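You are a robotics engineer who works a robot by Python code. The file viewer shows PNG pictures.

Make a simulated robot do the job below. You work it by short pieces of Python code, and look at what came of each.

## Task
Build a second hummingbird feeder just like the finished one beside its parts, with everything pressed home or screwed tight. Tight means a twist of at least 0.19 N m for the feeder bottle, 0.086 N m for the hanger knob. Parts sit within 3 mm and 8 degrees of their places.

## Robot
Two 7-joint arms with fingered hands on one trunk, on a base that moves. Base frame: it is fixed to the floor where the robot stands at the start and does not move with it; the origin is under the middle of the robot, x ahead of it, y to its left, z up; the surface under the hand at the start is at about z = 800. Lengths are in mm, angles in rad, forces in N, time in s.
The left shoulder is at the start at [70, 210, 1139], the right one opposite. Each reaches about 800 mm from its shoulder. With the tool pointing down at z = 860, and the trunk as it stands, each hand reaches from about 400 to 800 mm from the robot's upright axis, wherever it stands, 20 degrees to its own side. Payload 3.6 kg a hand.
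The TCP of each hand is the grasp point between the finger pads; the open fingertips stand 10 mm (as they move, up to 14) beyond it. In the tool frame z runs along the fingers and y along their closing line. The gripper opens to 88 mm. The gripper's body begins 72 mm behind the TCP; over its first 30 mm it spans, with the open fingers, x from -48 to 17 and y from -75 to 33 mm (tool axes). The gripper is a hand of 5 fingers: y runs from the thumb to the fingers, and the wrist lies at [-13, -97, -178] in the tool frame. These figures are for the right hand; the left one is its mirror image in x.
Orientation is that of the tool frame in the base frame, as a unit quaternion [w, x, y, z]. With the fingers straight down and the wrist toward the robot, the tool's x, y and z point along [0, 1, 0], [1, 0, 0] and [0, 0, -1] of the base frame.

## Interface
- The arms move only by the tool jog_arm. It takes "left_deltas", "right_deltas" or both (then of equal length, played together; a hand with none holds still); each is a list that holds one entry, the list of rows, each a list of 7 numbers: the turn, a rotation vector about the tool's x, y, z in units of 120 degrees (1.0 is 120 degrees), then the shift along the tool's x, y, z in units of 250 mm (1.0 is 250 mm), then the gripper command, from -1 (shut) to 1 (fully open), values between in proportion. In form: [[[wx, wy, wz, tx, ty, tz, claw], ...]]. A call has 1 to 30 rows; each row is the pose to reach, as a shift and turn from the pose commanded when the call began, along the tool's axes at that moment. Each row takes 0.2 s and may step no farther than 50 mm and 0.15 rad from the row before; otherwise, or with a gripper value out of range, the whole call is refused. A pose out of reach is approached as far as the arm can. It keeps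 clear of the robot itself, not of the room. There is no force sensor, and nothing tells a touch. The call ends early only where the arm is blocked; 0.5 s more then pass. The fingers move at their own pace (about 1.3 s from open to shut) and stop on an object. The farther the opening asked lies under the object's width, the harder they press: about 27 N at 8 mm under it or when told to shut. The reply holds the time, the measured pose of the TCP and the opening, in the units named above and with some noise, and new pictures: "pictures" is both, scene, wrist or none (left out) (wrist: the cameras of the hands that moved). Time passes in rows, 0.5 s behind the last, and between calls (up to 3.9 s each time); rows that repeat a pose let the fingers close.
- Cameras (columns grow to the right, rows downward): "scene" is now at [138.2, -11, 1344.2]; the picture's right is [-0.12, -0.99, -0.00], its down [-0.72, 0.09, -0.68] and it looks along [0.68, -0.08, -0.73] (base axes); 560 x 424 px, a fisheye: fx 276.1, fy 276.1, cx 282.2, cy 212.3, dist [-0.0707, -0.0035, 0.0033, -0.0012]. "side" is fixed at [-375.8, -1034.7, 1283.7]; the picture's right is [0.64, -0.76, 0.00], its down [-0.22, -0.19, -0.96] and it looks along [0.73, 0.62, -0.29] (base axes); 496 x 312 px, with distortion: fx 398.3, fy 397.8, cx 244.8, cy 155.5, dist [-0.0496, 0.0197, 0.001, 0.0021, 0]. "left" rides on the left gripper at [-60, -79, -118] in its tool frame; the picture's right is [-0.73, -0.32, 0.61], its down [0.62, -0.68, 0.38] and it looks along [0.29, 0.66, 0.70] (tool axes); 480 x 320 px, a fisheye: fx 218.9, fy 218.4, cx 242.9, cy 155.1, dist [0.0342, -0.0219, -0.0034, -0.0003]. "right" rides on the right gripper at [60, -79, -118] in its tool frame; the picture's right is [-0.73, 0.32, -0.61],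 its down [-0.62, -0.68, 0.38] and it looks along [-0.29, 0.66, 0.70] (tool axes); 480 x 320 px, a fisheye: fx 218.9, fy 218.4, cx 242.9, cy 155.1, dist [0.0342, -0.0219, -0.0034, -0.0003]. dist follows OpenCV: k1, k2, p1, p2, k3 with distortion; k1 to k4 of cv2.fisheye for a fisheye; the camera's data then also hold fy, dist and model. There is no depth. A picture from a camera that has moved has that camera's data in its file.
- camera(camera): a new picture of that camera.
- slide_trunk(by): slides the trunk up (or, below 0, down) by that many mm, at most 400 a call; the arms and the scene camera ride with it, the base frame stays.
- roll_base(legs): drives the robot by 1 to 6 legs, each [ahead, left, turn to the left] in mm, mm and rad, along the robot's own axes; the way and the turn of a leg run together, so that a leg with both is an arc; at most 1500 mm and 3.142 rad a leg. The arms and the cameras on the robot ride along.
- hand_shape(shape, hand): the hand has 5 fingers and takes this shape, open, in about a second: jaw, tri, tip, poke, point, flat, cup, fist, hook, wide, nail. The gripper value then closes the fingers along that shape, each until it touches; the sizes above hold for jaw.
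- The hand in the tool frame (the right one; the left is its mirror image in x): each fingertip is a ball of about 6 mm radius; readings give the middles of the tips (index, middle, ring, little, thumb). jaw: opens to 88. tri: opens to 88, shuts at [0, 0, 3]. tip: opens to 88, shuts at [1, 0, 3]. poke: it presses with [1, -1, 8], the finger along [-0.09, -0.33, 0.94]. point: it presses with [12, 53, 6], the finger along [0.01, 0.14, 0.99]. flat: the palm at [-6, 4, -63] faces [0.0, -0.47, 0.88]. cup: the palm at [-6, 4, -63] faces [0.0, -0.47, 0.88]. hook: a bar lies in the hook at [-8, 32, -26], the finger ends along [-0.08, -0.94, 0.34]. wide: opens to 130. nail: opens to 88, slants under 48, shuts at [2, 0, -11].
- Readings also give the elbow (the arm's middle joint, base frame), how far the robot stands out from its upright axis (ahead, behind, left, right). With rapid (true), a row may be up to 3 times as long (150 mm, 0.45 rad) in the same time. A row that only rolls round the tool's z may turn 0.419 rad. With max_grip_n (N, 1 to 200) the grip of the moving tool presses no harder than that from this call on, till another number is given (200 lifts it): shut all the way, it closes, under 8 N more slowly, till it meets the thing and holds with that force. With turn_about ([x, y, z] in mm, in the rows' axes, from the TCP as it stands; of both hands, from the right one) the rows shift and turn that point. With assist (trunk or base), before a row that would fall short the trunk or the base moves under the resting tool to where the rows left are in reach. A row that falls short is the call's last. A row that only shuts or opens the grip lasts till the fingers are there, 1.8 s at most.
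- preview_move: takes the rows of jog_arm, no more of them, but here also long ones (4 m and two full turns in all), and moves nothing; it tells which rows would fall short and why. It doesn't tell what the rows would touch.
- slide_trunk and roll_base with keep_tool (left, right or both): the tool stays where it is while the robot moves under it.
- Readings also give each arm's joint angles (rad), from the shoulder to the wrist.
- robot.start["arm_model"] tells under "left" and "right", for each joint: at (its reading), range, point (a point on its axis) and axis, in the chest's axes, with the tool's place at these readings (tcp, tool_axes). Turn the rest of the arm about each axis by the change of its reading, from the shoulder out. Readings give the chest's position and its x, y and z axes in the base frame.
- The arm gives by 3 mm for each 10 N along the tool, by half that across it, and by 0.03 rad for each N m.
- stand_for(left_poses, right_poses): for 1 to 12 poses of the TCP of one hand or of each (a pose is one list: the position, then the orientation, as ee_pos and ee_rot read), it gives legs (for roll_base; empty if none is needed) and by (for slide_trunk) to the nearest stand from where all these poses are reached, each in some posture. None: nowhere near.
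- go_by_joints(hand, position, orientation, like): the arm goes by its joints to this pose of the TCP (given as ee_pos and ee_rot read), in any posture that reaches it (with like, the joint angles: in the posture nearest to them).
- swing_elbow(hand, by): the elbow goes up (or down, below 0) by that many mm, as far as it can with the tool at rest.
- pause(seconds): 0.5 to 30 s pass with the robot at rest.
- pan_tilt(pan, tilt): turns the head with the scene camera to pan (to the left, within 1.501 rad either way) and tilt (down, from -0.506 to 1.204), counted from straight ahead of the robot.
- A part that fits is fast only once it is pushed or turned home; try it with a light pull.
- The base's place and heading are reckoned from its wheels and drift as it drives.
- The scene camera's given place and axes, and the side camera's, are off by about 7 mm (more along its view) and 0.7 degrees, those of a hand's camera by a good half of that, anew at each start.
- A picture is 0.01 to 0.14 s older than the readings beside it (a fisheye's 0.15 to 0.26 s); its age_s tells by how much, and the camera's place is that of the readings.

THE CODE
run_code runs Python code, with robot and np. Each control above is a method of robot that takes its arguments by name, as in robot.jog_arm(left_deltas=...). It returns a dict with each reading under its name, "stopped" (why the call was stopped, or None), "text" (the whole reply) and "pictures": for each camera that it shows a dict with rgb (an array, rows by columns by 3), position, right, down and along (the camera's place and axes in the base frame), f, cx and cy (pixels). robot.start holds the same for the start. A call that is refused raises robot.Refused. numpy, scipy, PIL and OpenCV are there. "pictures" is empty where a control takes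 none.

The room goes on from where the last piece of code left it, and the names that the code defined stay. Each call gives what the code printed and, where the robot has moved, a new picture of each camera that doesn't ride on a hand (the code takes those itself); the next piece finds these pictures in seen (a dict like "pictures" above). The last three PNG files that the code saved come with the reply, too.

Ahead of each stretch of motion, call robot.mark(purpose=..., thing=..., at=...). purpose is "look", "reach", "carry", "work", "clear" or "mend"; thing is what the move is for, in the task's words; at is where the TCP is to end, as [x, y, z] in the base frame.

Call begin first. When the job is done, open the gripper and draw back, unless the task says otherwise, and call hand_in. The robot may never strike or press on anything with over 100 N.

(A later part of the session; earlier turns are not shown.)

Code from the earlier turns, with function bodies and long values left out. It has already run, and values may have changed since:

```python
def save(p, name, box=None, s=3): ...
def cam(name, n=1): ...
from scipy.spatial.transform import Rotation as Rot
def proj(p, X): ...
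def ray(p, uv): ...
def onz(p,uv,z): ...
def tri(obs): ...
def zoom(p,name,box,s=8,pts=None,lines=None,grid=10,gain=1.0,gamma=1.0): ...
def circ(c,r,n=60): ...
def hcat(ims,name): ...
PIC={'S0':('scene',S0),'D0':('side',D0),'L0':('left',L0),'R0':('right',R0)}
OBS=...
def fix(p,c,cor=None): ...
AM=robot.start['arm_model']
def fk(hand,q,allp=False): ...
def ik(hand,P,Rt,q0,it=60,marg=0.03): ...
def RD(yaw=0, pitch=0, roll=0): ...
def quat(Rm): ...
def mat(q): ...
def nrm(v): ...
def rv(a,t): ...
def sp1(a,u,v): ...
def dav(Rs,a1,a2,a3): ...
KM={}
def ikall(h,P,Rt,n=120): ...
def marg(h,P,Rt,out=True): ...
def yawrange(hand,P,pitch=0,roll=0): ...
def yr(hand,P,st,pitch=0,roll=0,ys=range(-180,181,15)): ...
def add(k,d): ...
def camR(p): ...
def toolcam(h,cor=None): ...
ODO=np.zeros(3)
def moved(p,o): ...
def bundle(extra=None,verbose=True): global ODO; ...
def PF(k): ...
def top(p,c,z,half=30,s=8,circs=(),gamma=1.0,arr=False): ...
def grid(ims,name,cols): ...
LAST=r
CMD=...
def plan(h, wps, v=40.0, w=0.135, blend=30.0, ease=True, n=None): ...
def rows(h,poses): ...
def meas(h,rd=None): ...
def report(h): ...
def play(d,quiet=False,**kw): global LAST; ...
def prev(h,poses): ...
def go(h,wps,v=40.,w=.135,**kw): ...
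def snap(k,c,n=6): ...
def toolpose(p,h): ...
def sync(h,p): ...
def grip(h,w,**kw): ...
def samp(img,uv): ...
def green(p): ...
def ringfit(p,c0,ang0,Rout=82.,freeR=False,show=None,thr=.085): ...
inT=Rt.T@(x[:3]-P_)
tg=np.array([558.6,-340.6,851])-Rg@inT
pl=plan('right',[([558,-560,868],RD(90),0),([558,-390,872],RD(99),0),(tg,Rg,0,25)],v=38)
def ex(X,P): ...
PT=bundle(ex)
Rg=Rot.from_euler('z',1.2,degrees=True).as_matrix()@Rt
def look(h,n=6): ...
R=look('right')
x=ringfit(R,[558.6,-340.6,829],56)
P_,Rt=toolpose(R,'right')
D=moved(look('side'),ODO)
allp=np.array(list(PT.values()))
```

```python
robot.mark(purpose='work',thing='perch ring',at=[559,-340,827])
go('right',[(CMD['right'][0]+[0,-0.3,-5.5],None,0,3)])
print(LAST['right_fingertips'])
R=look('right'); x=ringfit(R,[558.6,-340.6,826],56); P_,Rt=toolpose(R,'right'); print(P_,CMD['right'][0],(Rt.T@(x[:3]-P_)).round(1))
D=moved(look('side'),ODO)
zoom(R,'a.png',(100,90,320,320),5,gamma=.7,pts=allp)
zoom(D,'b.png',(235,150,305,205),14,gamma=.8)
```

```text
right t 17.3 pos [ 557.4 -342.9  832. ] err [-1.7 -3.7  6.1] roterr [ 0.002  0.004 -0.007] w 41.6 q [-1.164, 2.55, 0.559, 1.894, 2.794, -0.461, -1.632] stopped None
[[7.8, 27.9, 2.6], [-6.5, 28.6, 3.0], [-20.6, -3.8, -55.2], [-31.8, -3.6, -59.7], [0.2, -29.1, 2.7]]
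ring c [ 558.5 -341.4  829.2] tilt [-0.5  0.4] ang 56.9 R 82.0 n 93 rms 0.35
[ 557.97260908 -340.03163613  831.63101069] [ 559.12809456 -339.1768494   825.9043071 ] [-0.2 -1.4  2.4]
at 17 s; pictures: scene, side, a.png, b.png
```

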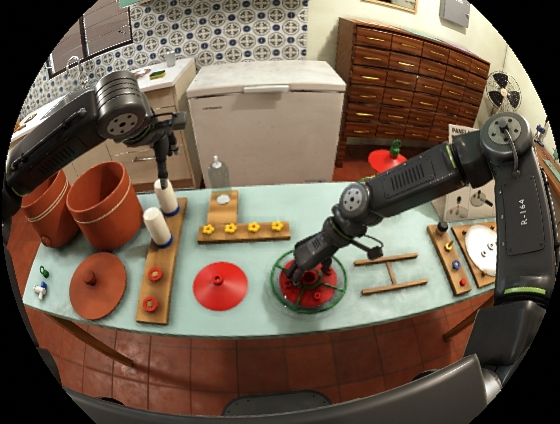

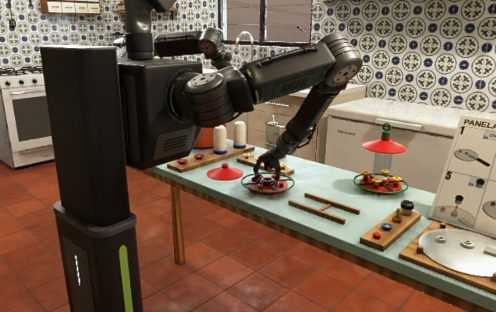

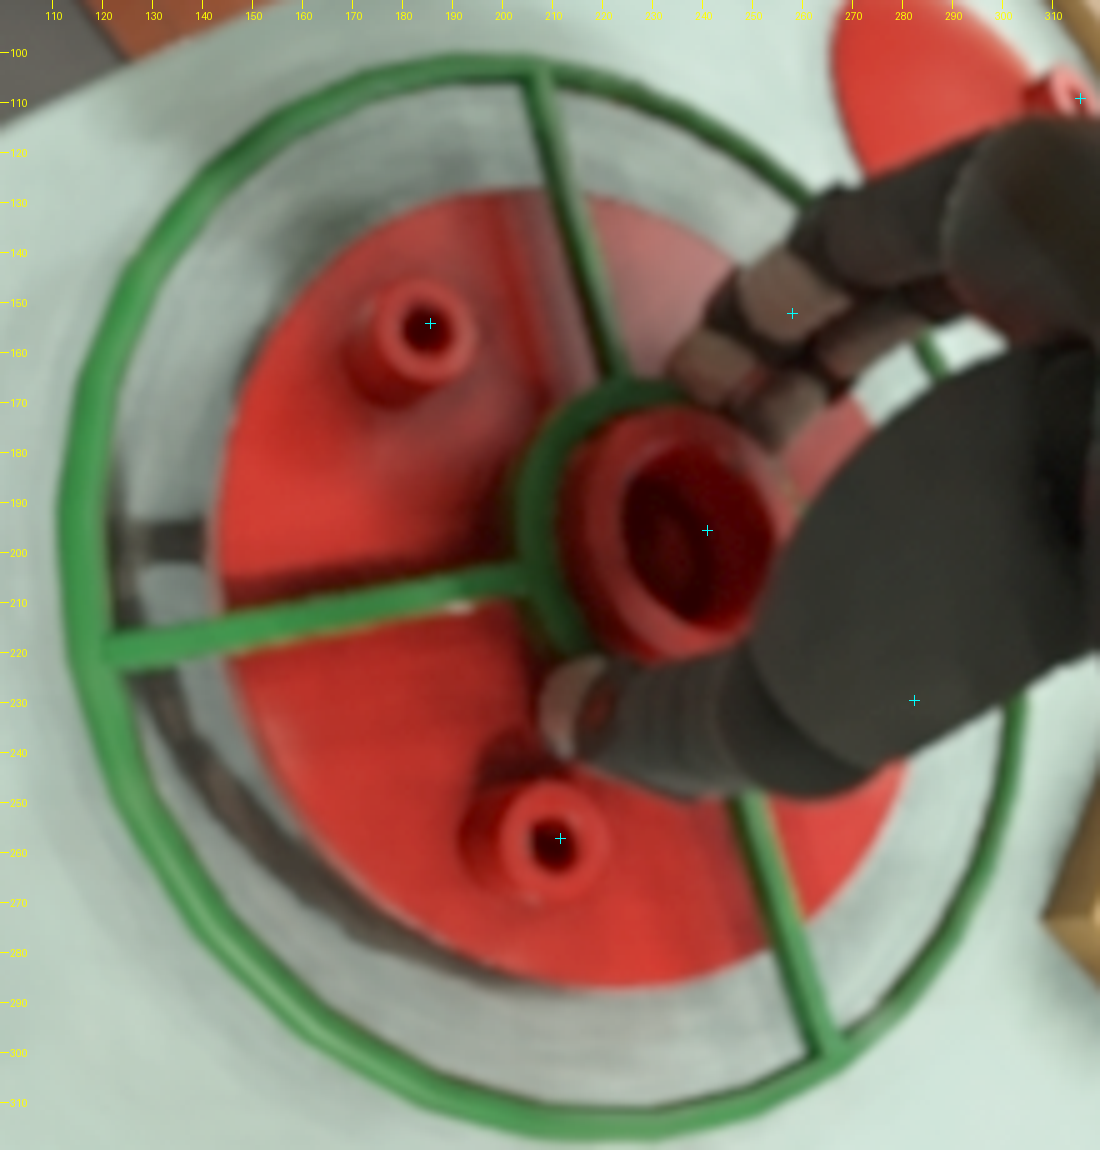

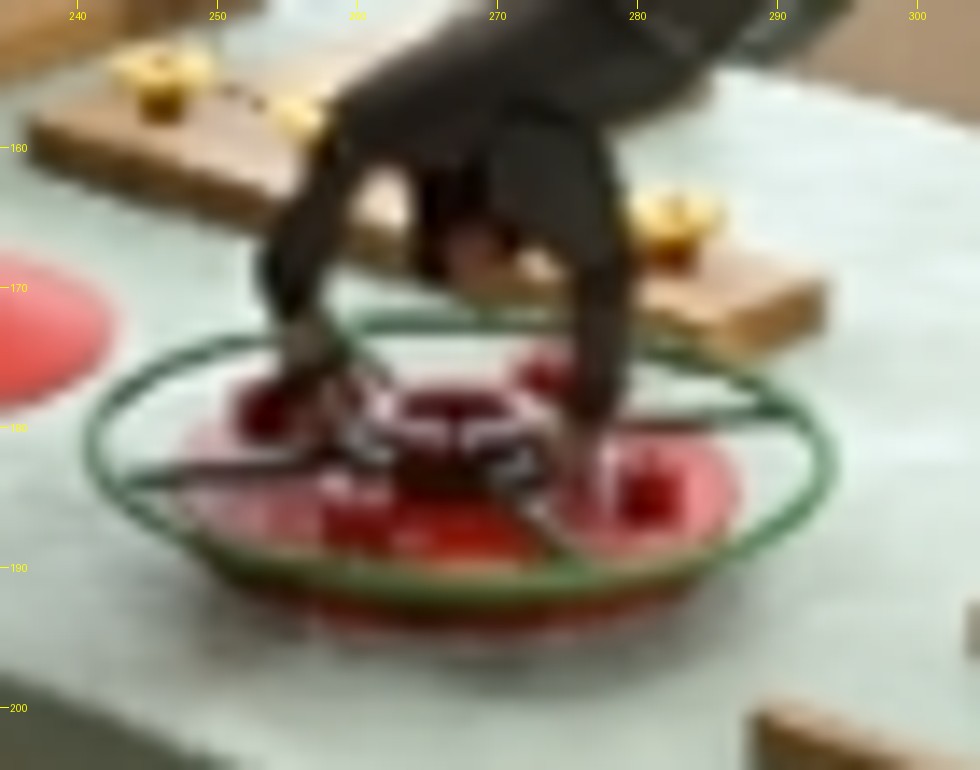

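```python
robot.mark(purpose='clear',thing='perch ring',at=[559,-340,860])
p0=np.array([558.8,-339.3,832.0]);Rg=CMD['right'][1]
play({'right':[(p0,Rg,48.),(p0,Rg,53.),(p0,Rg,53.),(p0+[0,0,2],Rg,54.),(p0+[0,0,8],Rg,54.),(p0+[0,0,18],Rg,54.),(p0+[0,0,28],Rg,54.)]})
R=look('right'); x=ringfit(R,[558.6,-340.6,826],56); P_,Rt=toolpose(R,'right'); print(P_)
D=moved(look('side',10),ODO)
zoom(R,'a.png',(100,90,320,320),5,gamma=.7,pts=allp)
hcat([zoom(D,None,(235,150,305,205),11,gamma=.8),zoom(D,None,(345,150,415,205),11,gamma=.8)],'b.png')
```

```text
right t 19.6 pos [ 556.6 -341.9  865.7] err [-2.2 -2.6  5.7] roterr [ 0.002  0.004 -0.009] w 55.4 q [-1.093, 2.492, 0.611, 1.943, 2.674, -0.527, -1.475] stopped None
ring c [ 556.6 -341.1  827.5] tilt [-0.1  0.1] ang 56.9 R 82.0 n 100 rms 0.24
[ 556.91698466 -339.54390263  865.31165522]
at 20 s; pictures: scene, side, a.png, b.png
```

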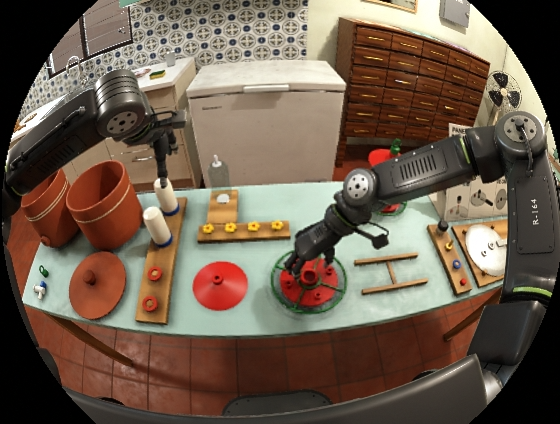

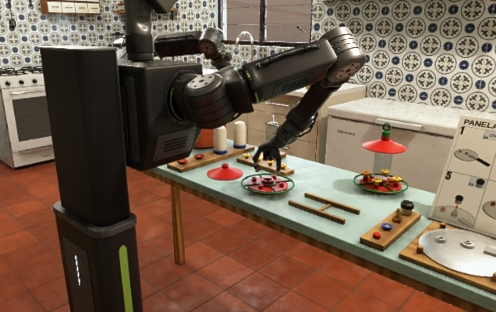

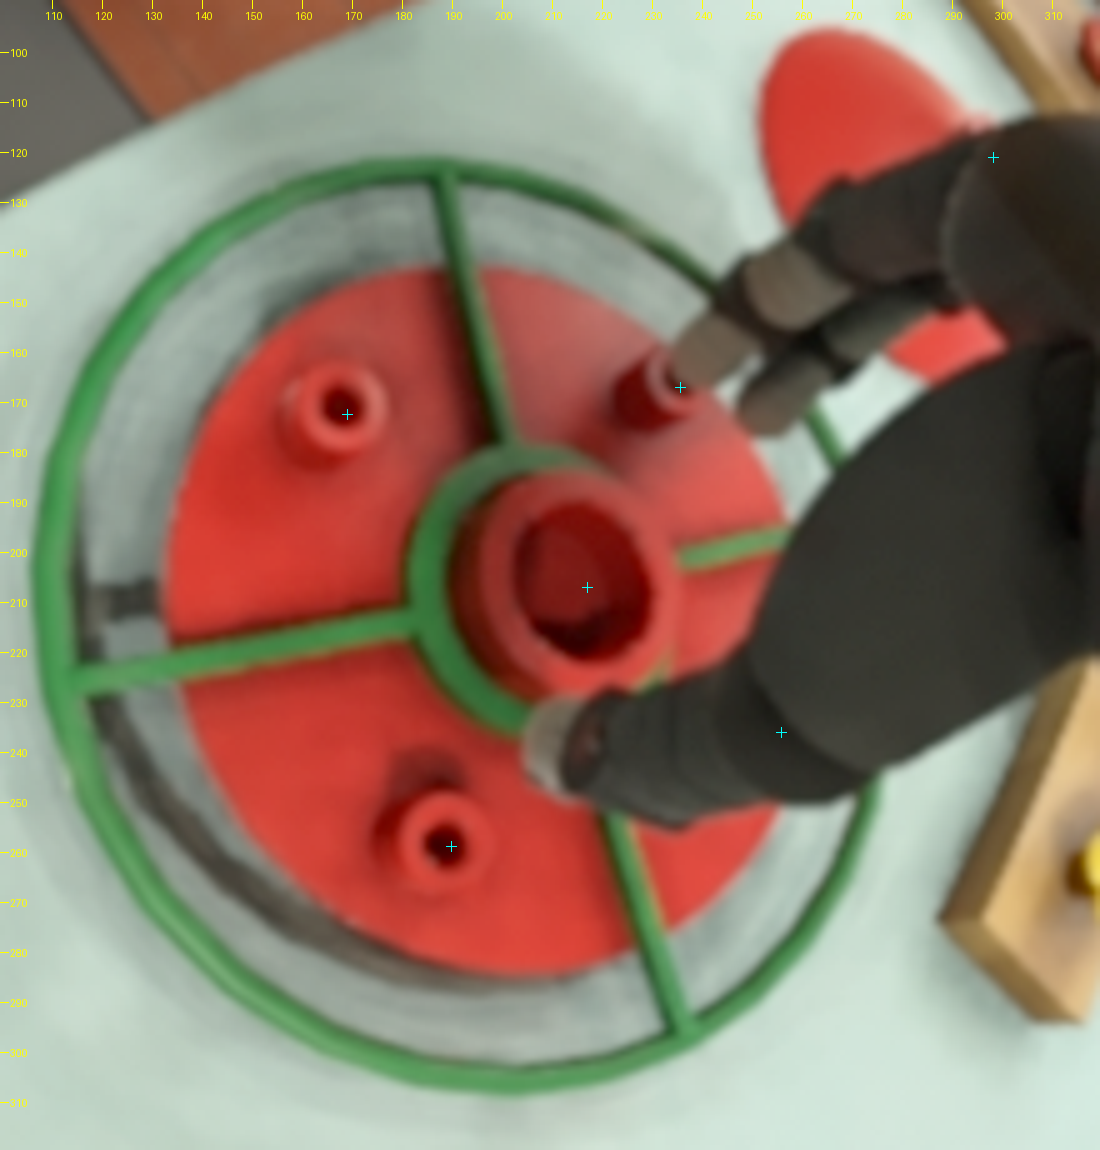

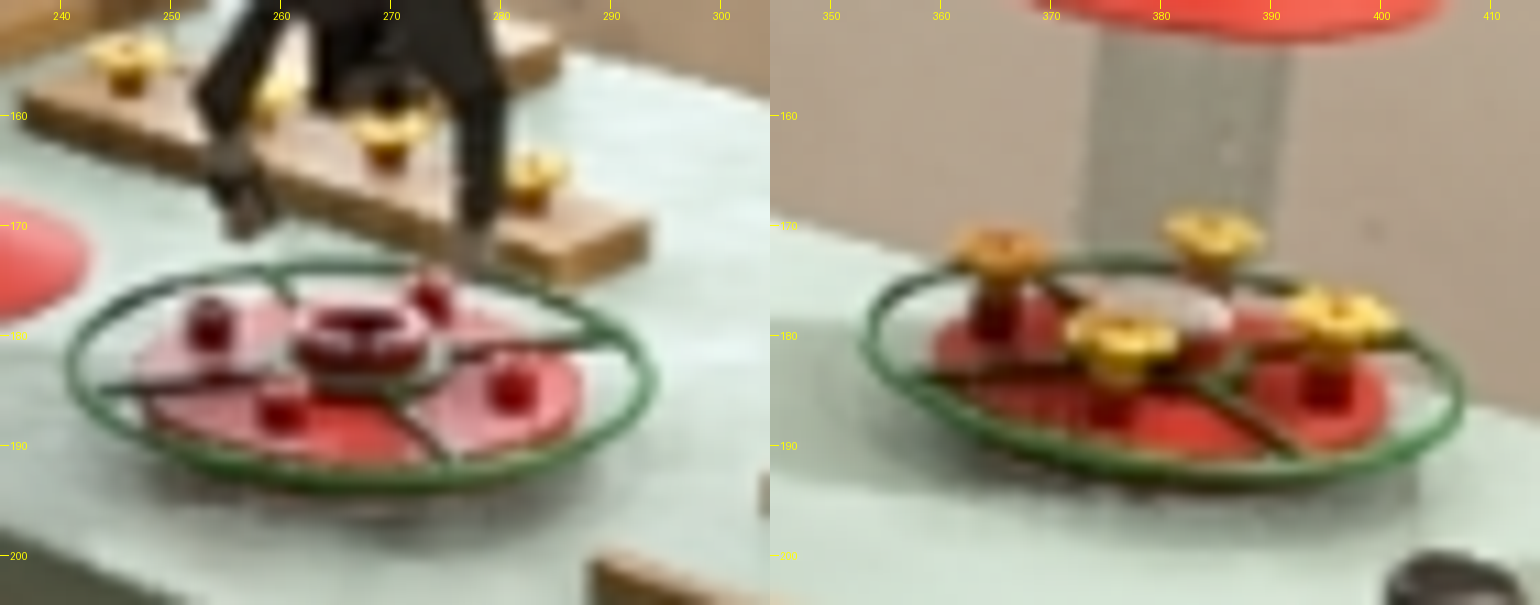

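```python
def ringz(p,c,zs,R_=82.):
    G=green(p); out=[]
    for z in zs: out.append(np.clip(samp(G,proj(p,circ([c[0],c[1],z],R_,180))),0,.2).mean())
    out=np.array(out);w=np.clip(out-(out.max()*.85+out.min()*.15),0,None); return (w*zs).sum()/w.sum()
zs=np.arange(812,840,.25)
mc=np.mean([PT['mF%d'%i] for i in (1,2,3,4)],0)[:2]
S=look('scene',8)
print('side: mine',ringz(D,PT['sock'],zs),'model',ringz(D,mc,zs),'rack',ringz(PF('D0'),[557.6,-612.8],zs-5))
print('scene: mine',ringz(S,PT['sock'],zs),'model',ringz(PF('S1'),mc,zs),'rack',ringz(PF('S1'),[557.6,-612.8],zs-5))
print('hand: mine',ringz(R,PT['sock'],zs), 'model',ringz(PF('R1'),mc,zs))
x=ringfit(R,[558.6,-340.6,825],56,freeR=True)
for k,uv in dict(PC=(167.6,170.2),PB=(188.6,258.3),sock=(215.8,206.0)).items(): print(k,onz(R,uv,PT[k][2]).round(1),PT[k].round(1))
print(robot.preview_move(right_deltas=[[[0,0,0,0,0,0,.2]]])['text'], meas('right')[0]+meas('right')[1]@LAST['right_fingertips'][0])
```

```text
side: mine 822.943605790385 model 822.4398743266372 rack 817.4003574176729
scene: mine 823.5013397045814 model 823.4274836075995 rack 818.4865406428535
hand: mine 826.8978861256535 model 825.2915901943854
ring c [ 557.2 -339.7  825. ] tilt [-0.1  0.1] ang 56.9 R 83.3 n 100 rms 0.23
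PC [ 509.8 -349.3  835.2] [ 511.8 -349.7  835.2]
PB [ 567.1 -388.1  835.3] [ 568.1 -387.7  835.3]
sock [ 557.6 -340.8  838.1] [ 559.  -340.5  838.1]
every row is in reach
right fingertips at the last pose, as now bent (base frame): [[543.0, -311.0, 862.0], [557.0, -309.0, 863.0], [579.0, -344.0, 913.0], [588.0, -343.0, 918.0], [564.0, -376.0, 863.0]] [ 543.33972957 -310.81610758  860.92016108]
at 20 s; pictures: scene, side
```

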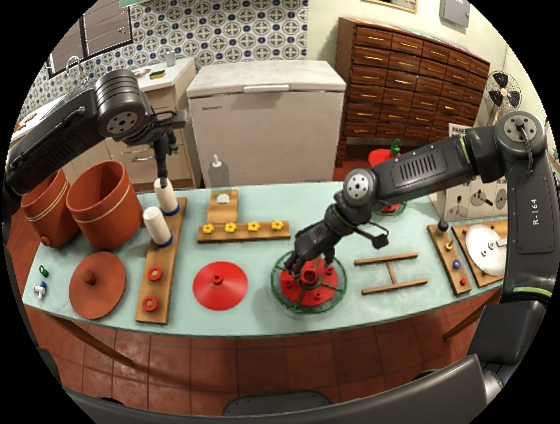

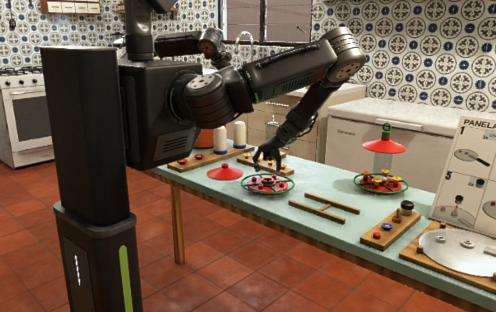

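```python
sync('right',R)
F=PT['F4']
robot.mark(purpose='reach',thing='flower',at=[715,-292,834])
go('right',[([640,-315,880],RD(75),50),([F[0],F[1],862],RD(50.7),48)])
R=snap('R7','right'); P_,Rt=toolpose(R,'right'); print(P_)
zoom(R,'a.png',(0,0,480,320),3,pts=allp,grid=20)
hcat([zoom(R,None,(180,170,260,250),9,pts=allp),top(R,F,832,24,15,[15])],'b.png')
```

```text
right t 21.0 pos [ 642.4 -317.5  878.7] err [-72.5 -25.8  16.7] roterr [-0.003 -0.001  0.415] w 50.3 q [-1.148, 2.562, 0.71, 1.782, 2.45, -0.365, -0.852] stopped None
[ 644.06586115 -315.88895174  878.75553131]
at 21 s; pictures: scene, side, a.png, b.png
```

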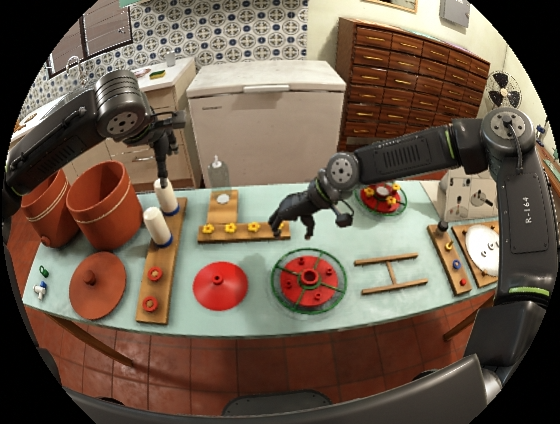

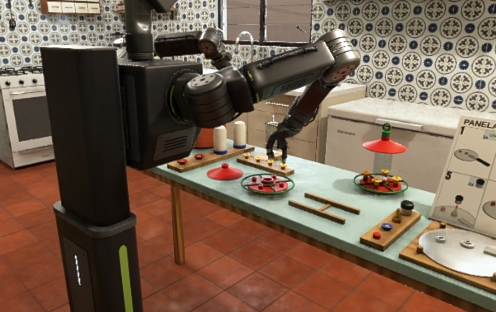

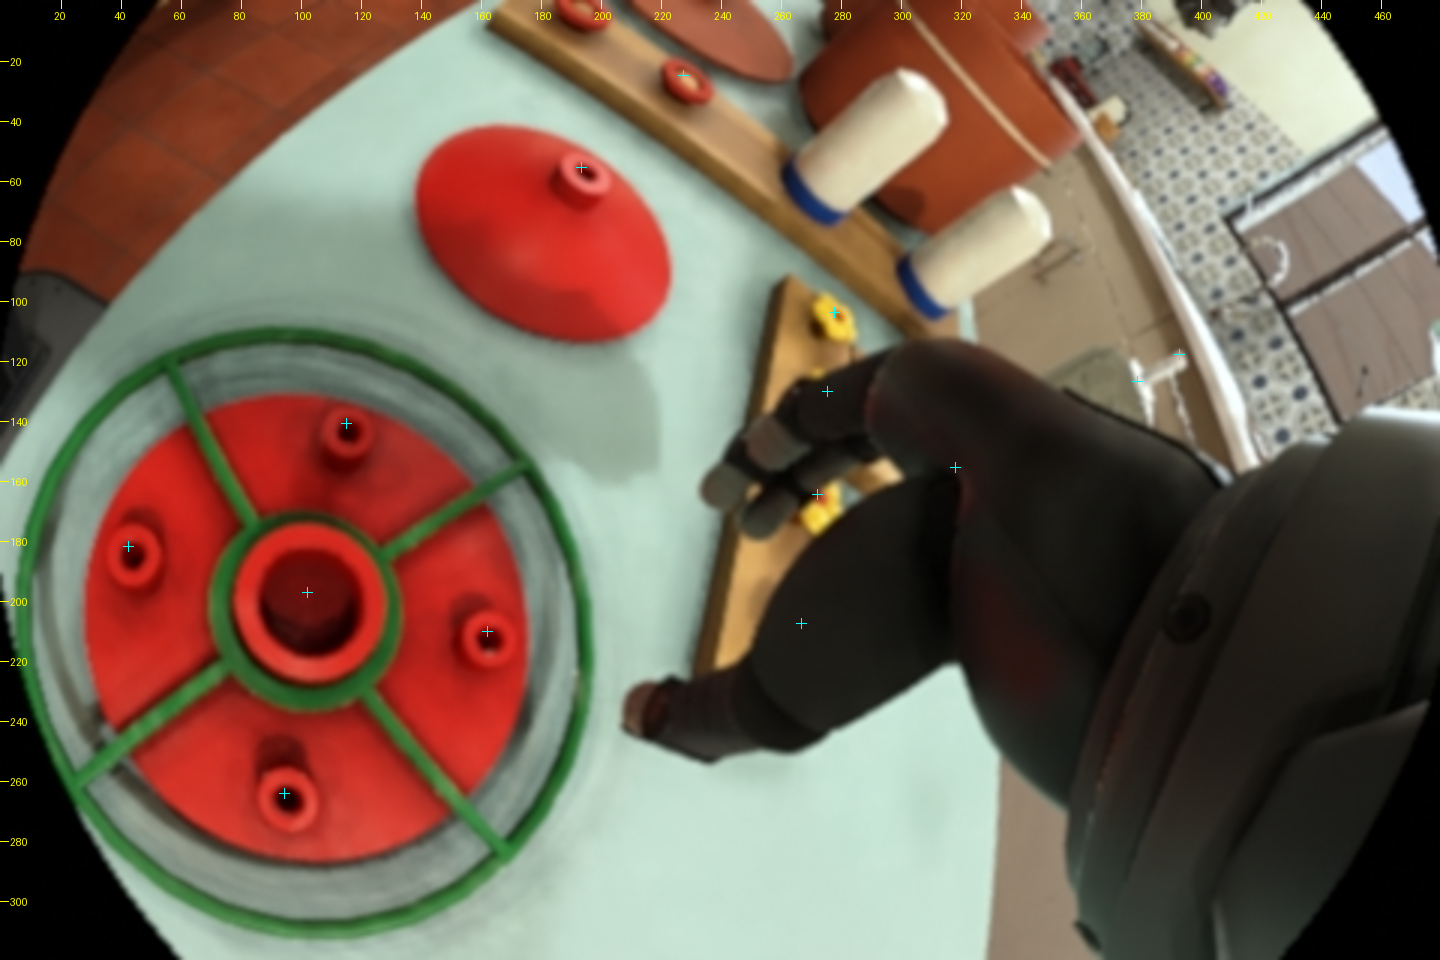

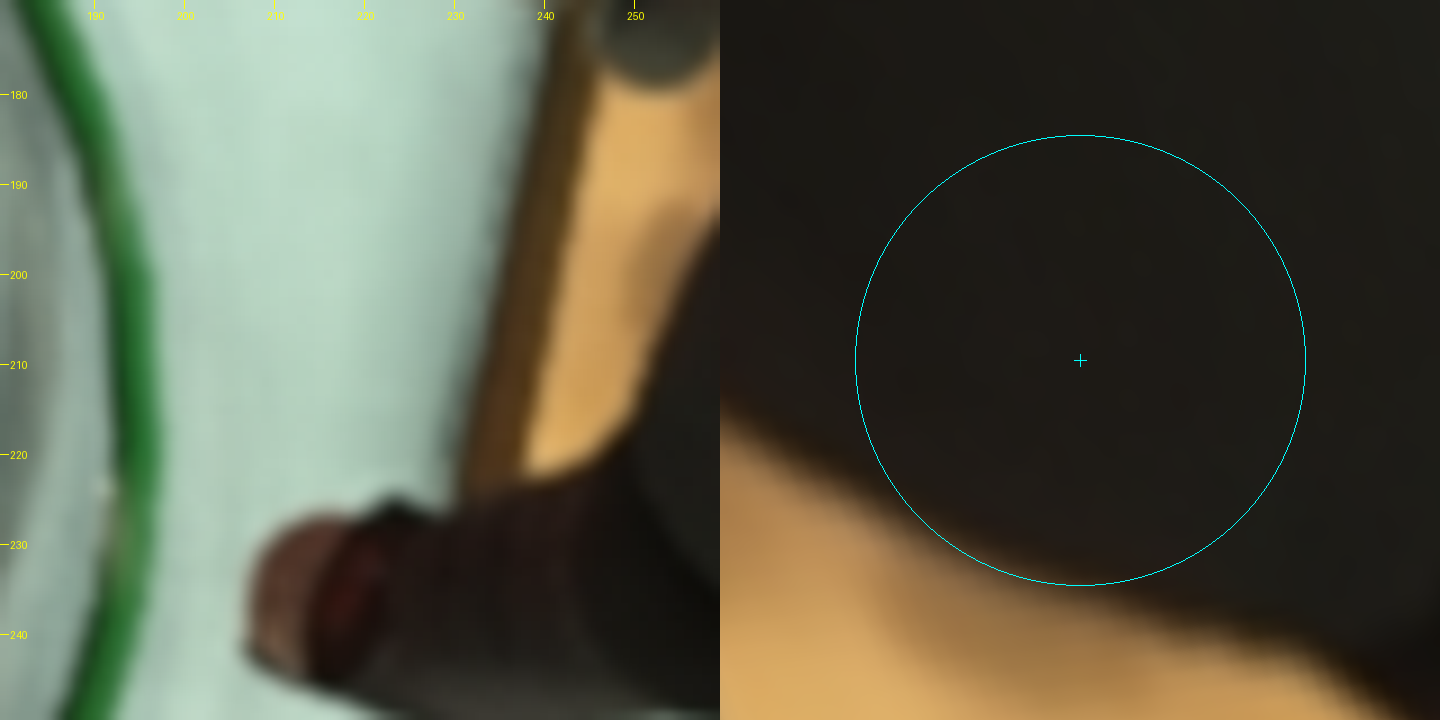

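```python
print(LAST['text'])
def chest(rd=None):
    rd=rd or LAST; return np.array(rd['chest position']),np.array(rd['chest axes']).T
def postures(h,P,Rt,step=6):
    c,Rc=chest(); Q,mg,E=ikall(h,Rc.T@(np.array(P,float)-c),Rc.T@Rt,180)
    o=np.argsort(E[:,2])
    for i in o[::step]: print('   q',Q[i].round(2),'m %.2f'%mg[i],'elbow',(Rc@E[i]+c).round())
for n,P,y in [('now',meas('right')[0],74.5),('F4',[715,-292,840],50.7),('F3',[718,-234,840],50.7),('PC',[512,-350,850],65.3),('PB',[568,-388,850],65.3)]:
    print(n); postures('right',P,RD(y),5)
```

```text
row 5 (row 5: joint 1, 2 at its end (1 is at the shoulder); short by 19.0 mm and 0.087 rad)
right joints allow a turn about the tool's z of: [0.0, 0.0]
trunk travel left (down, up): [-675.0, 265.0]
robot x, y, heading: [142.6, -229.0, 0.001]
stands out: [597.0, 267.0, 469.0, 440.0]
chest position: [145.0, -228.6, 1139.7]
chest axes: [[1.0, 0.0008, -0.0031], [-0.0008, 1.0, -0.0001], [0.0031, 0.0001, 1.0]]
head pan, tilt: [-0.124, 0.817]
now
   q [ 0.76  0.57 -0.71  1.76 -1.88  1.39  2.64] m 0.02 elbow [ 414. -589.  961.]
   q [ 0.81  0.61 -0.78  1.76  1.3  -1.34 -0.48] m 0.07 elbow [ 416. -598.  973.]
   q [ 0.88  0.66 -0.89  1.76  1.36 -1.26 -0.46] m 0.15 elbow [ 421. -610.  991.]
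   q [ 0.93  0.7  -0.97  1.76 -1.75  1.21  2.69] m 0.21 elbow [ 424. -617. 1004.]
   q [ 1.02  0.74 -1.1   1.76 -1.69  1.13  2.71] m 0.29 elbow [ 428. -625. 1024.]
   q [ 1.09  0.76 -1.19  1.76  1.49 -1.07 -0.43] m 0.34 elbow [ 431. -630. 1038.]
   q [ 1.19  0.78 -1.33  1.76  1.56 -0.99 -0.43] m 0.43 elbow [ 436. -634. 1059.]
   q [ 1.27  0.79 -1.43  1.76 -1.54  0.93  2.72] m 0.29 elbow [ 439. -636. 1073.]
   q [ 1.38  0.8  -1.58  1.76 -1.47  0.85  2.71] m 0.29 elbow [ 443. -637. 1095.]
   q [ 1.45  0.79 -1.68  1.76  1.72 -0.8  -0.44] m 0.62 elbow [ 446. -637. 1109.]
   q [ 1.56  0.78 -1.82  1.76  1.8  -0.71 -0.46] m 0.70 elbow [ 450. -634. 1131.]
   q [ 1.63  0.76 -1.92  1.76 -1.28  0.66  2.66] m 0.35 elbow [ 453. -631. 1145.]
   q [ 1.73  0.73 -2.06  1.76  1.96 -0.58 -0.53] m 0.51 elbow [ 457. -624. 1166.]
   q [ 1.79  0.71 -2.14  1.76  2.04 -0.53 -0.58] m 0.42 elbow [ 459. -619. 1180.]
   q [ 1.88  0.66 -2.26  1.76  2.18 -0.46 -0.67] m 0.30 elbow [ 462. -608. 1199.]
   q [ 1.92  0.62 -2.34  1.76 -0.84  0.42  2.4 ] m 0.23 elbow [ 464. -600. 1211.]
   q [ 1.99  0.57 -2.44  1.76 -0.63  0.36  2.23] m 0.12 elbow [ 467. -587. 1229.]
   q [ 2.03  0.53 -2.51  1.76  2.68 -0.33 -1.04] m 0.06 elbow [ 469. -577. 1240.]
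F4
   q [ 0.66  0.24 -0.49  1.53 -2.39  1.4   2.81] m 0.02 elbow [ 417. -498.  918.]
   q [ 0.69  0.28 -0.55  1.53  0.79 -1.36 -0.3 ] m 0.05 elbow [ 421. -509.  924.]
   q [ 0.73  0.34 -0.64  1.53  0.85 -1.31 -0.25] m 0.11 elbow [ 426. -524.  935.]
   q [ 0.76  0.38 -0.7   1.53 -2.25  1.27  2.93] m 0.08 elbow [ 429. -534.  943.]
   q [ 0.81  0.43 -0.8   1.53 -2.19  1.21  2.97] m 0.03 elbow [ 435. -547.  956.]
   q [ 0.87  0.48 -0.9   1.53  1.01 -1.15 -0.12] m 0.26 elbow [ 440. -559.  971.]
   q [ 0.98  0.54 -1.09  1.53  1.1  -1.04 -0.05] m 0.37 elbow [ 450. -574.  998.]
   q [ 1.11  0.59 -1.28  1.53  1.19 -0.93  0.01] m 0.48 elbow [ 459. -584. 1027.]
   q [ 1.25  0.61 -1.49  1.53  1.28 -0.81  0.06] m 0.60 elbow [ 468. -589. 1058.]
   q [ 1.4   0.6  -1.7   1.53  1.37 -0.69  0.11] m 0.72 elbow [ 477. -589. 1089.]
   q [ 1.53  0.58 -1.91  1.53  1.46 -0.57  0.14] m 0.66 elbow [ 484. -582. 1120.]
   q [ 1.61  0.55 -2.03  1.53 -1.61  0.5  -2.99] m 0.01 elbow [ 488. -576. 1138.]
   q [ 1.66  0.53 -2.1   1.53 -1.57  0.45 -2.99] m 0.01 elbow [ 490. -571. 1150.]
   q [ 1.73  0.49 -2.21  1.53 -1.48  0.37 -3.  ] m 0.00 elbow [ 494. -561. 1167.]
   q [ 1.81  0.43 -2.35  1.53  1.8  -0.27  0.09] m 0.22 elbow [ 497. -546. 1187.]
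   q [ 1.89  0.34 -2.51  1.53  2.15 -0.16 -0.13] m 0.06 elbow [ 500. -523. 1210.]
F3
   q [ 0.68  0.07 -0.49  1.45 -2.54  1.4   2.82] m 0.01 elbow [ 425. -447.  917.]
   q [ 0.7   0.11 -0.55  1.45  0.65 -1.38 -0.28] m 0.04 elbow [ 429. -458.  921.]
   q [ 0.74  0.17 -0.63  1.45  0.71 -1.33 -0.22] m 0.08 elbow [ 435. -473.  930.]
   q [ 0.77  0.21 -0.69  1.45 -2.39  1.3   2.96] m 0.05 elbow [ 439. -483.  936.]
   q [ 0.81  0.26 -0.78  1.45  0.82 -1.25 -0.13] m 0.17 elbow [ 446. -496.  947.]
   q [ 0.9   0.33 -0.94  1.45  0.92 -1.16 -0.05] m 0.26 elbow [ 457. -515.  969.]
   q [ 1.01  0.39 -1.11  1.45  1.01 -1.06  0.02] m 0.35 elbow [ 467. -530.  994.]
   q [ 1.12  0.43 -1.29  1.45  1.1  -0.96  0.09] m 0.46 elbow [ 478. -541. 1021.]
   q [ 1.22  0.45 -1.44  1.45 -1.97  0.87 -3.  ] m 0.00 elbow [ 485. -545. 1044.]
   q [ 1.29  0.45 -1.55  1.45 -1.92  0.8  -2.96] m 0.04 elbow [ 490. -546. 1062.]
   q [ 1.34  0.45 -1.62  1.45 -1.88  0.76 -2.94] m 0.06 elbow [ 493. -546. 1074.]
   q [ 1.42  0.45 -1.74  1.45 -1.82  0.69 -2.91] m 0.09 elbow [ 498. -544. 1091.]
   q [ 1.47  0.44 -1.81  1.45  1.35 -0.64  0.25] m 0.75 elbow [ 500. -542. 1103.]
   q [ 1.54  0.42 -1.92  1.45  1.41 -0.57  0.27] m 0.65 elbow [ 504. -537. 1121.]
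   q [ 1.59  0.4  -1.99  1.45 -1.69  0.53 -2.86] m 0.14 elbow [ 506. -533. 1132.]
   q [ 1.65  0.37 -2.1   1.45  1.52 -0.46  0.3 ] m 0.47 elbow [ 508. -525. 1149.]
   q [ 1.69  0.34 -2.16  1.45 -1.58  0.41 -2.84] m 0.16 elbow [ 509. -519. 1160.]
   q [ 1.75  0.3  -2.26  1.45 -1.49  0.34 -2.85] m 0.15 elbow [ 510. -508. 1175.]
   q [ 1.78  0.27 -2.32  1.45  1.72 -0.29  0.28] m 0.24 elbow [ 511. -501. 1184.]
   q [ 1.83  0.23 -2.42  1.45  1.85 -0.22  0.22] m 0.15 elbow [ 511. -488. 1198.]
   q [ 1.88  0.17 -2.5   1.45  2.07 -0.15  0.07] m 0.06 elbow [ 510. -474. 1210.]
PC
   q [ 0.23  0.74 -0.44  2.32 -2.1   1.4   2.9 ] m 0.02 elbow [ 292. -636.  918.]
   q [ 0.27  0.8  -0.5   2.32  1.06 -1.34 -0.21] m 0.07 elbow [ 298. -648.  931.]
   q [ 0.35  0.88 -0.6   2.32  1.08 -1.25 -0.16] m 0.16 elbow [ 306. -663.  951.]
   q [ 0.44  0.95 -0.72  2.32  1.1  -1.17 -0.11] m 0.19 elbow [ 315. -677.  974.]
   q [ 0.66  1.05 -0.98  2.32  1.13 -1.02 -0.03] m 0.19 elbow [ 331. -693. 1013.]
   q [ 0.97  1.12 -1.33  2.32  1.14 -0.87  0.05] m 0.19 elbow [ 348. -702. 1055.]
   q [ 1.33  1.12 -1.74  2.32  1.13 -0.72  0.15] m 0.19 elbow [ 365. -702. 1097.]
   q [ 1.46  1.11 -1.89  2.32 -2.02  0.67 -2.95] m 0.06 elbow [ 372. -700. 1114.]
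   q [ 1.65  1.07 -2.1   2.32 -2.04  0.58 -2.87] m 0.13 elbow [ 383. -695. 1138.]
   q [ 1.75  1.03 -2.22  2.32  1.08 -0.52  0.33] m 0.19 elbow [ 390. -690. 1155.]
   q [ 1.88  0.97 -2.38  2.32 -2.12  0.43 -2.71] m 0.19 elbow [ 400. -680. 1178.]
   q [ 1.95  0.92 -2.47  2.32  0.96 -0.38  0.53] m 0.10 elbow [ 406. -672. 1193.]
   q [-1.13  2.27  0.6   2.32 -2.27  0.33 -2.5 ] m 0.02 elbow [ 412. -663. 1208.]
   q [-1.08  2.32  0.53  2.32 -2.38  0.28 -2.35] m 0.07 elbow [ 418. -653. 1222.]
   q [-1.02  2.4   0.44  2.32  0.48 -0.22  1.11] m 0.14 elbow [ 427. -635. 1241.]
   q [-0.97  2.49  0.36  2.32  0.07 -0.19  1.57] m 0.08 elbow [ 434. -616. 1259.]
PB
   q [ 0.33  0.75 -0.39  2.1   1.17 -1.39 -0.41] m 0.03 elbow [ 313. -639.  929.]
   q [ 0.36  0.8  -0.45  2.1   1.2  -1.33 -0.39] m 0.08 elbow [ 316. -650.  942.]
   q [ 0.43  0.88 -0.56  2.1   1.23 -1.24 -0.36] m 0.17 elbow [ 321. -665.  962.]
   q [ 0.48  0.93 -0.64  2.1  -1.88  1.18  2.81] m 0.20 elbow [ 325. -674.  976.]
   q [ 0.58  1.   -0.78  2.1  -1.85  1.1   2.84] m 0.17 elbow [ 331. -685.  998.]
   q [ 0.67  1.04 -0.88  2.1   1.32 -1.04 -0.29] m 0.38 elbow [ 335. -691. 1014.]
   q [ 0.82  1.09 -1.07  2.1   1.35 -0.95 -0.26] m 0.41 elbow [ 343. -698. 1037.]
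   q [ 0.94  1.11 -1.21  2.1  -1.77  0.88  2.9 ] m 0.11 elbow [ 348. -701. 1053.]
   q [ 1.14  1.13 -1.45  2.1  -1.73  0.79  2.92] m 0.08 elbow [ 356. -704. 1078.]
   q [ 1.28  1.14 -1.61  2.1   1.43 -0.73 -0.21] m 0.41 elbow [ 361. -704. 1094.]
   q [ 1.48  1.12 -1.85  2.1   1.47 -0.64 -0.19] m 0.41 elbow [ 370. -702. 1118.]
   q [ 1.61  1.1  -2.    2.1  -1.65  0.58  2.96] m 0.04 elbow [ 375. -700. 1134.]
   q [ 1.77  1.06 -2.2   2.1  -1.61  0.49  2.97] m 0.03 elbow [ 384. -694. 1157.]
   q [ 1.86  1.02 -2.32  2.1  -1.58  0.42  2.97] m 0.03 elbow [ 390. -688. 1172.]
   q [ 1.97  0.95 -2.46  2.1  -1.53  0.33  2.97] m 0.03 elbow [ 399. -678. 1194.]
   q [-1.14  2.21  0.63  2.1   1.63 -0.3  -0.18] m 0.01 elbow [ 402. -674. 1201.]
   q [-1.09  2.26  0.56  2.1  -1.46  0.24  2.94] m 0.06 elbow [ 408. -665. 1214.]
   q [-1.04  2.31  0.48  2.1   1.76 -0.18 -0.24] m 0.11 elbow [ 413. -655. 1227.]
   q [-0.99  2.39  0.39  2.1  -1.11  0.09  2.67] m 0.16 elbow [ 422. -639. 1245.]
   q [-0.96  2.45  0.34  2.1   2.76 -0.04 -1.16] m 0.10 elbow [ 427. -627. 1256.]
   q [-0.93  2.53  0.26  2.1   1.1   0.09  0.54] m 0.03 elbow [ 435. -607. 1270.]
at 21 s; pictures: none, as the robot has not moved
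```

```python
c,Rc=chest()
def wfk(h,q):
    p,Rm,pts,axs=fk(h,q,True); return Rc@p+c,Rc@Rm,pts@Rc.T+c
def near(h,P,Rt,like):
    Q,mg,E=ikall(h,Rc.T@(np.array(P,float)-c),Rc.T@Rt,360)
    if not len(Q): return None
    return Q[np.linalg.norm(Q-like,axis=1).argmin()]
q0=np.array(LAST['right_joint angles'])
def sim(qa,qb):
    for s in np.linspace(0,1,9):
        p,Rm,pts=wfk('right',qa+(qb-qa)*s); print('  tcp',p.round(),'z',Rm[:,2].round(2),'elbow',pts[3].round(),'wrist',pts[5].round())
qb=near('right',[715,-292,940],RD(50.7),[1.5,.55,-1.7,1.53,1.3,-.8,0.1]); print(qb.round(2)); sim(q0,qb)
qa=near('right',[620,-350,950],RD(74),q0); print(qa.round(2)); sim(qa,qb)
sync('right',R)
print(robot.preview_move(right_deltas=[rows('right',[(np.array([715,-292,900.]),RD(50.7),48)])])['text'])
print(robot.preview_move(right_deltas=[rows('right',[(np.array([620,-350,950.]),RD(74),48)])])['text'])
```

```text
[ 1.55  0.64 -1.61  1.61  1.49 -0.87  0.11]
  tcp [ 640. -318.  881.] z [ 0. -0. -1.] elbow [ 465. -590. 1229.] wrist [ 625. -414. 1059.]
  tcp [ 684. -493.  942.] z [ 0.09 -0.14 -0.99] elbow [ 389. -654. 1271.] wrist [ 622. -554. 1125.]
  tcp [ 665. -626.  974.] z [ 0.1  -0.14 -0.98] elbow [ 308. -704. 1263.] wrist [ 576. -668. 1152.]
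  tcp [ 630. -689.  954.] z [ 0.08 -0.02 -1.  ] elbow [ 252. -735. 1213.] wrist [ 531. -734. 1126.]
  tcp [ 622. -673.  907.] z [ 0.06  0.16 -0.98] elbow [ 239. -745. 1142.] wrist [ 522. -741. 1070.]
  tcp [ 647. -593.  872.] z [ 0.01  0.32 -0.95] elbow [ 273. -734. 1080.] wrist [ 558. -692. 1025.]
  tcp [ 681. -479.  872.] z [-0.06  0.36 -0.93] elbow [ 342. -704. 1052.] wrist [ 613. -599. 1021.]
  tcp [ 703. -369.  901.] z [-0.09  0.25 -0.96] elbow [ 418. -657. 1071.] wrist [ 655. -485. 1060.]
  tcp [ 715. -292.  940.] z [ 0.  0. -1.] elbow [ 475. -599. 1134.] wrist [ 663. -375. 1118.]
[-0.93  2.43  0.67  1.91  2.47 -0.49 -0.83]
  tcp [ 620. -350.  950.] z [ 0.  0. -1.] elbow [ 421. -625. 1268.] wrist [ 605. -447. 1128.]
  tcp [ 651. -493.  990.] z [ 0.08 -0.06 -0.99] elbow [ 345. -679. 1280.] wrist [ 591. -568. 1168.]
  tcp [ 640. -597.  999.] z [ 0.1  -0.02 -0.99] elbow [ 278. -718. 1251.] wrist [ 554. -663. 1170.]
  tcp [ 624. -642.  971.] z [ 0.1   0.11 -0.99] elbow [ 241. -741. 1192.] wrist [ 526. -714. 1133.]
  tcp [ 629. -621.  927.] z [ 0.07  0.26 -0.96] elbow [ 245. -744. 1125.] wrist [ 532. -713. 1080.]
  tcp [ 654. -549.  897.] z [ 0.01  0.37 -0.93] elbow [ 287. -730. 1073.] wrist [ 570. -663. 1042.]
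  tcp [ 682. -450.  895.] z [-0.07  0.38 -0.92] elbow [ 353. -698. 1054.] wrist [ 619. -577. 1040.]
  tcp [ 701. -356.  912.] z [-0.09  0.25 -0.96] elbow [ 423. -653. 1075.] wrist [ 654. -474. 1071.]
  tcp [ 715. -292.  940.] z [ 0.  0. -1.] elbow [ 475. -599. 1134.] wrist [ 663. -375. 1118.]
right hand would fall short: row 1 (row 1: joint 1, 2 at its end (1 is at the shoulder); short by 70.0 mm and 0.367 rad; another posture of the arm reaches the last pose; with assist the robot looks for a place from which the rows are in reach)
right fingertips at the last pose, as now bent (base frame): [[726.0, -267.0, 897.0], [738.0, -275.0, 898.0], [725.0, -312.0, 948.0], [731.0, -319.0, 953.0], [692.0, -319.0, 898.0]]
every row is in reach
right fingertips at the last pose, as now bent (base frame): [[619.0, -321.0, 947.0], [633.0, -324.0, 948.0], [636.0, -363.0, 998.0], [644.0, -367.0, 1003.0], [608.0, -382.0, 948.0]]
at 21 s; pictures: scene, side
```

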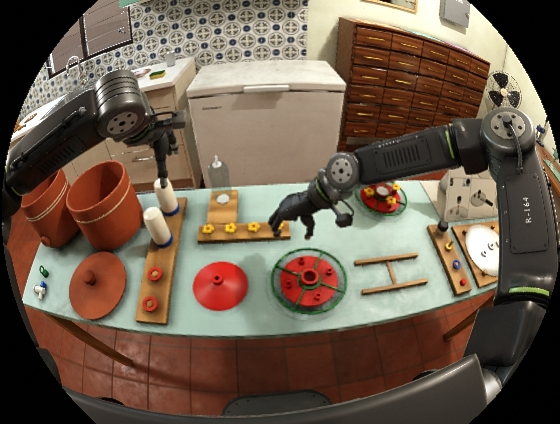

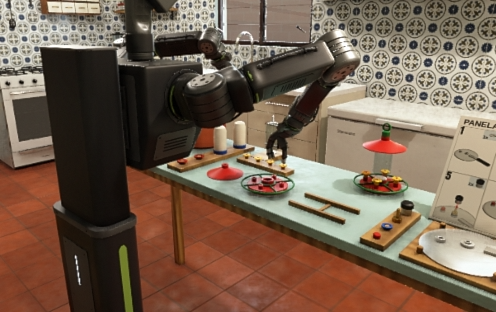

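```python
rng=np.random.default_rng(0)
def fkv(h,Qs):
    k=KM[h];n=len(Qs);Rm=np.tile(np.eye(3),(n,1,1));t=np.zeros((n,3));pts=[]
    for i in range(7):
        p=k['pt'][i];pts.append(Rm@p+t);Ri=rv(k['ax'][i],Qs[:,i]-k['at'][i]);t=t+np.einsum('nij,nj->ni',Rm,p-Ri@p);Rm=Rm@Ri
    return (Rm@np.array(AM[h]['tcp'])+t)@Rc.T+c, Rc@Rm@k['T'], np.array(pts).transpose(1,0,2)@Rc.T+c
now=meas('right')[0];goal=np.array([715,-292,880]);best=[]
import time;t0=time.time()
while time.time()-t0<40:
    A=np.array([rng.uniform(520,640),rng.uniform(-480,-320),rng.uniform(925,980)]);ya=rng.uniform(30,75)
    B=np.array([rng.uniform(520,715),rng.uniform(-560,-292),rng.uniform(925,980)]);yb=rng.uniform(20,70)
    Q,mg,E=ikall('right',Rc.T@(A-c),Rc.T@RD(ya),120); ok=(mg>.05)&(Q[:,1]>1.6)
    if not ok.any(): continue
    qa=Q[ok][np.linalg.norm(Q[ok]-q0,axis=1).argmin()]
    Q,mg,E=ikall('right',Rc.T@(B-c),Rc.T@RD(yb),40); ok=(mg>.2)&(Q[:,1]<1.35)&(Q[:,4]>0)&(Q[:,0]>.4)
    for qb in Q[ok]:
        P,Rm,pts=fkv('right',qa+np.outer(np.linspace(0,1,15),qb-qa))
        d=nrm(B-A);s=np.clip((P-A)@d,0,np.linalg.norm(B-A));dev=np.linalg.norm(P-A-np.outer(s,d),axis=1).max()
        if dev>170 or P[:,2].min()<min(A[2],B[2])-40 or np.hypot(P[:,0]-795,P[:,1]+610).min()<200: continue
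        Ln=np.linalg.norm(A-now)+np.linalg.norm(np.diff(P,axis=0),axis=1).sum()+np.linalg.norm(goal-B)+abs(ya-74)+abs(yb-50)
        best.append((Ln,A,ya,B,yb,qa,qb,dev))
best.sort(key=lambda b:b[0])
for b in best[:5]: print(round(b[0]),b[1].round(),round(b[2]),b[3].round(),round(b[4]),b[5].round(2),b[6].round(2),round(b[7]))
sim(best[0][5],best[0][6])
```

```text
556 [ 569. -438.  929.] 48 [ 544. -473.  949.] 57 [-0.55  2.43  0.08  2.24  2.52 -0.05 -0.64] [ 0.4   1.32 -0.33  2.23  1.6  -1.15 -0.27] 29
569 [ 534. -468.  972.] 34 [ 550. -422.  956.] 59 [-0.86  1.64  0.89  2.42  1.39 -0.94  0.39] [ 1.31  1.32 -1.31  2.26  1.6  -0.98 -0.12] 20
569 [ 556. -466.  956.] 51 [ 563. -489.  956.] 55 [-0.36  2.31 -0.01  2.24  2.52 -0.24 -0.74] [ 0.48  1.31 -0.38  2.15  1.63 -1.17 -0.3 ] 35
570 [ 534. -468.  972.] 34 [ 550. -422.  956.] 59 [-0.86  1.64  0.89  2.42  1.39 -0.94  0.39] [ 1.87  1.31 -1.92  2.26  1.67 -0.83 -0.13] 13
570 [ 537. -435.  928.] 41 [ 571. -452.  958.] 53 [-0.93  1.8   0.74  2.4   1.24 -0.72  0.45] [ 1.23  1.35 -1.21  2.19  1.59 -0.99 -0.11] 63
  tcp [ 569. -438.  929.] z [ 0.  0. -1.] elbow [ 359. -636. 1326.] wrist [ 513. -518. 1106.]
  tcp [ 561. -460.  945.] z [-0.01  0.03 -1.  ] elbow [ 324. -667. 1313.] wrist [ 507. -545. 1121.]
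  tcp [ 551. -477.  955.] z [-0.01  0.05 -1.  ] elbow [ 292. -694. 1292.] wrist [ 499. -566. 1130.]
  tcp [ 542. -489.  959.] z [-0.02  0.06 -1.  ] elbow [ 266. -716. 1262.] wrist [ 491. -582. 1133.]
  tcp [ 534. -496.  959.] z [-0.03  0.07 -1.  ] elbow [ 248. -732. 1226.] wrist [ 487. -591. 1132.]
  tcp [ 530. -498.  956.] z [-0.03  0.07 -1.  ] elbow [ 239. -742. 1187.] wrist [ 485. -594. 1129.]
  tcp [ 530. -494.  952.] z [-0.03  0.06 -1.  ] elbow [ 240. -745. 1146.] wrist [ 488. -590. 1126.]
  tcp [ 535. -486.  949.] z [-0.02  0.03 -1.  ] elbow [ 251. -742. 1106.] wrist [ 494. -579. 1125.]
  tcp [ 544. -473.  949.] z [ 0.  0. -1.] elbow [ 272. -733. 1071.] wrist [ 502. -561. 1127.]
at 21 s; pictures: none, as the robot has not moved
```

```python
def okprev(h,poses):
    t=robot.preview_move(**{h+'_deltas':[rows(h,poses[:30])]})['text']
    if 'every row is in reach' not in t: print(t); return False
    return True
def go(h,wps,v=40.,w=.135,**kw):
    pl=plan(h,wps,v,w)
    if not okprev(h,pl): raise RuntimeError('short')
    return play({h:pl},**kw)
robot.mark(purpose='mend',thing='flower',at=[569,-438,930])
go('right',[([569,-438,930],RD(48),48)])
q0=np.array(LAST['right_joint angles']);A=meas('right')[0];best=[];t0=time.time()
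while time.time()-t0<20:
    B=np.array([rng.uniform(540,715),rng.uniform(-500,-292),rng.uniform(915,960)]);yb=rng.uniform(35,65)
    Q,mg,E=ikall('right',Rc.T@(B-c),Rc.T@RD(yb),60); ok=(mg>.2)&(Q[:,1]<1.25)&(Q[:,4]>0)&(Q[:,0]>.5)
    for qb in Q[ok]:
        P,Rm,pts=fkv('right',q0+np.outer(np.linspace(0,1,15),qb-q0))
        d=nrm(B-A);s=np.clip((P-A)@d,0,np.linalg.norm(B-A));dev=np.linalg.norm(P-A-np.outer(s,d),axis=1).max()
        if dev>120 or P[:,2].min()<min(A[2],B[2])-30 or np.hypot(P[:,0]-795,P[:,1]+610).min()<220: continue
        best.append((np.linalg.norm(np.diff(P,axis=0),axis=1).sum()+np.linalg.norm(goal-B)+abs(yb-50),B,yb,qb,dev))
best.sort(key=lambda b:b[0])
for b in best[:5]: print(round(b[0]),b[1].round(),round(b[2]),b[3].round(2),round(b[4]))
sim(q0,best[0][3])
```

```text
right t 22.5 pos [ 566.8 -440.6  929.5] err [-2.2 -2.6 -0.5] roterr [ 0.005  0.007 -0.005] w 47.9 q [-0.522, 2.403, 0.079, 2.255, 2.246, -0.072, -0.37] stopped None
382 [ 566. -460.  942.] 49 [ 0.54  1.24 -0.48  2.22  1.43 -1.16 -0.06] 59
386 [ 570. -463.  946.] 43 [ 0.55  1.25 -0.48  2.25  1.36 -1.17  0.07] 57
387 [ 557. -443.  950.] 47 [ 0.63  1.25 -0.56  2.29  1.39 -1.17  0.07] 68
388 [ 572. -470.  952.] 51 [ 0.57  1.25 -0.47  2.18  1.51 -1.18 -0.15] 55
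389 [ 562. -444.  944.] 44 [ 0.61  1.24 -0.57  2.29  1.33 -1.16  0.12] 70
  tcp [ 564. -439.  932.] z [-0.  0. -1.] elbow [ 352. -643. 1323.] wrist [ 509. -520. 1110.]
  tcp [ 560. -470.  946.] z [-0.    0.01 -1.  ] elbow [ 313. -675. 1309.] wrist [ 502. -550. 1123.]
  tcp [ 554. -493.  953.] z [-0.    0.02 -1.  ] elbow [ 280. -702. 1284.] wrist [ 493. -573. 1130.]
  tcp [ 547. -508.  954.] z [-0.01  0.03 -1.  ] elbow [ 255. -723. 1251.] wrist [ 486. -589. 1130.]
  tcp [ 543. -514.  951.] z [-0.02  0.04 -1.  ] elbow [ 240. -737. 1211.] wrist [ 483. -596. 1126.]
  tcp [ 542. -511.  946.] z [-0.02  0.05 -1.  ] elbow [ 237. -744. 1168.] wrist [ 484. -595. 1120.]
  tcp [ 547. -500.  941.] z [-0.02  0.05 -1.  ] elbow [ 245. -744. 1127.] wrist [ 491. -586. 1116.]
  tcp [ 555. -483.  939.] z [-0.02  0.03 -1.  ] elbow [ 264. -738. 1088.] wrist [ 501. -567. 1115.]
  tcp [ 566. -460.  942.] z [ 0.  0. -1.] elbow [ 292. -724. 1057.] wrist [ 512. -541. 1120.]
at 22 s; pictures: scene, side
```

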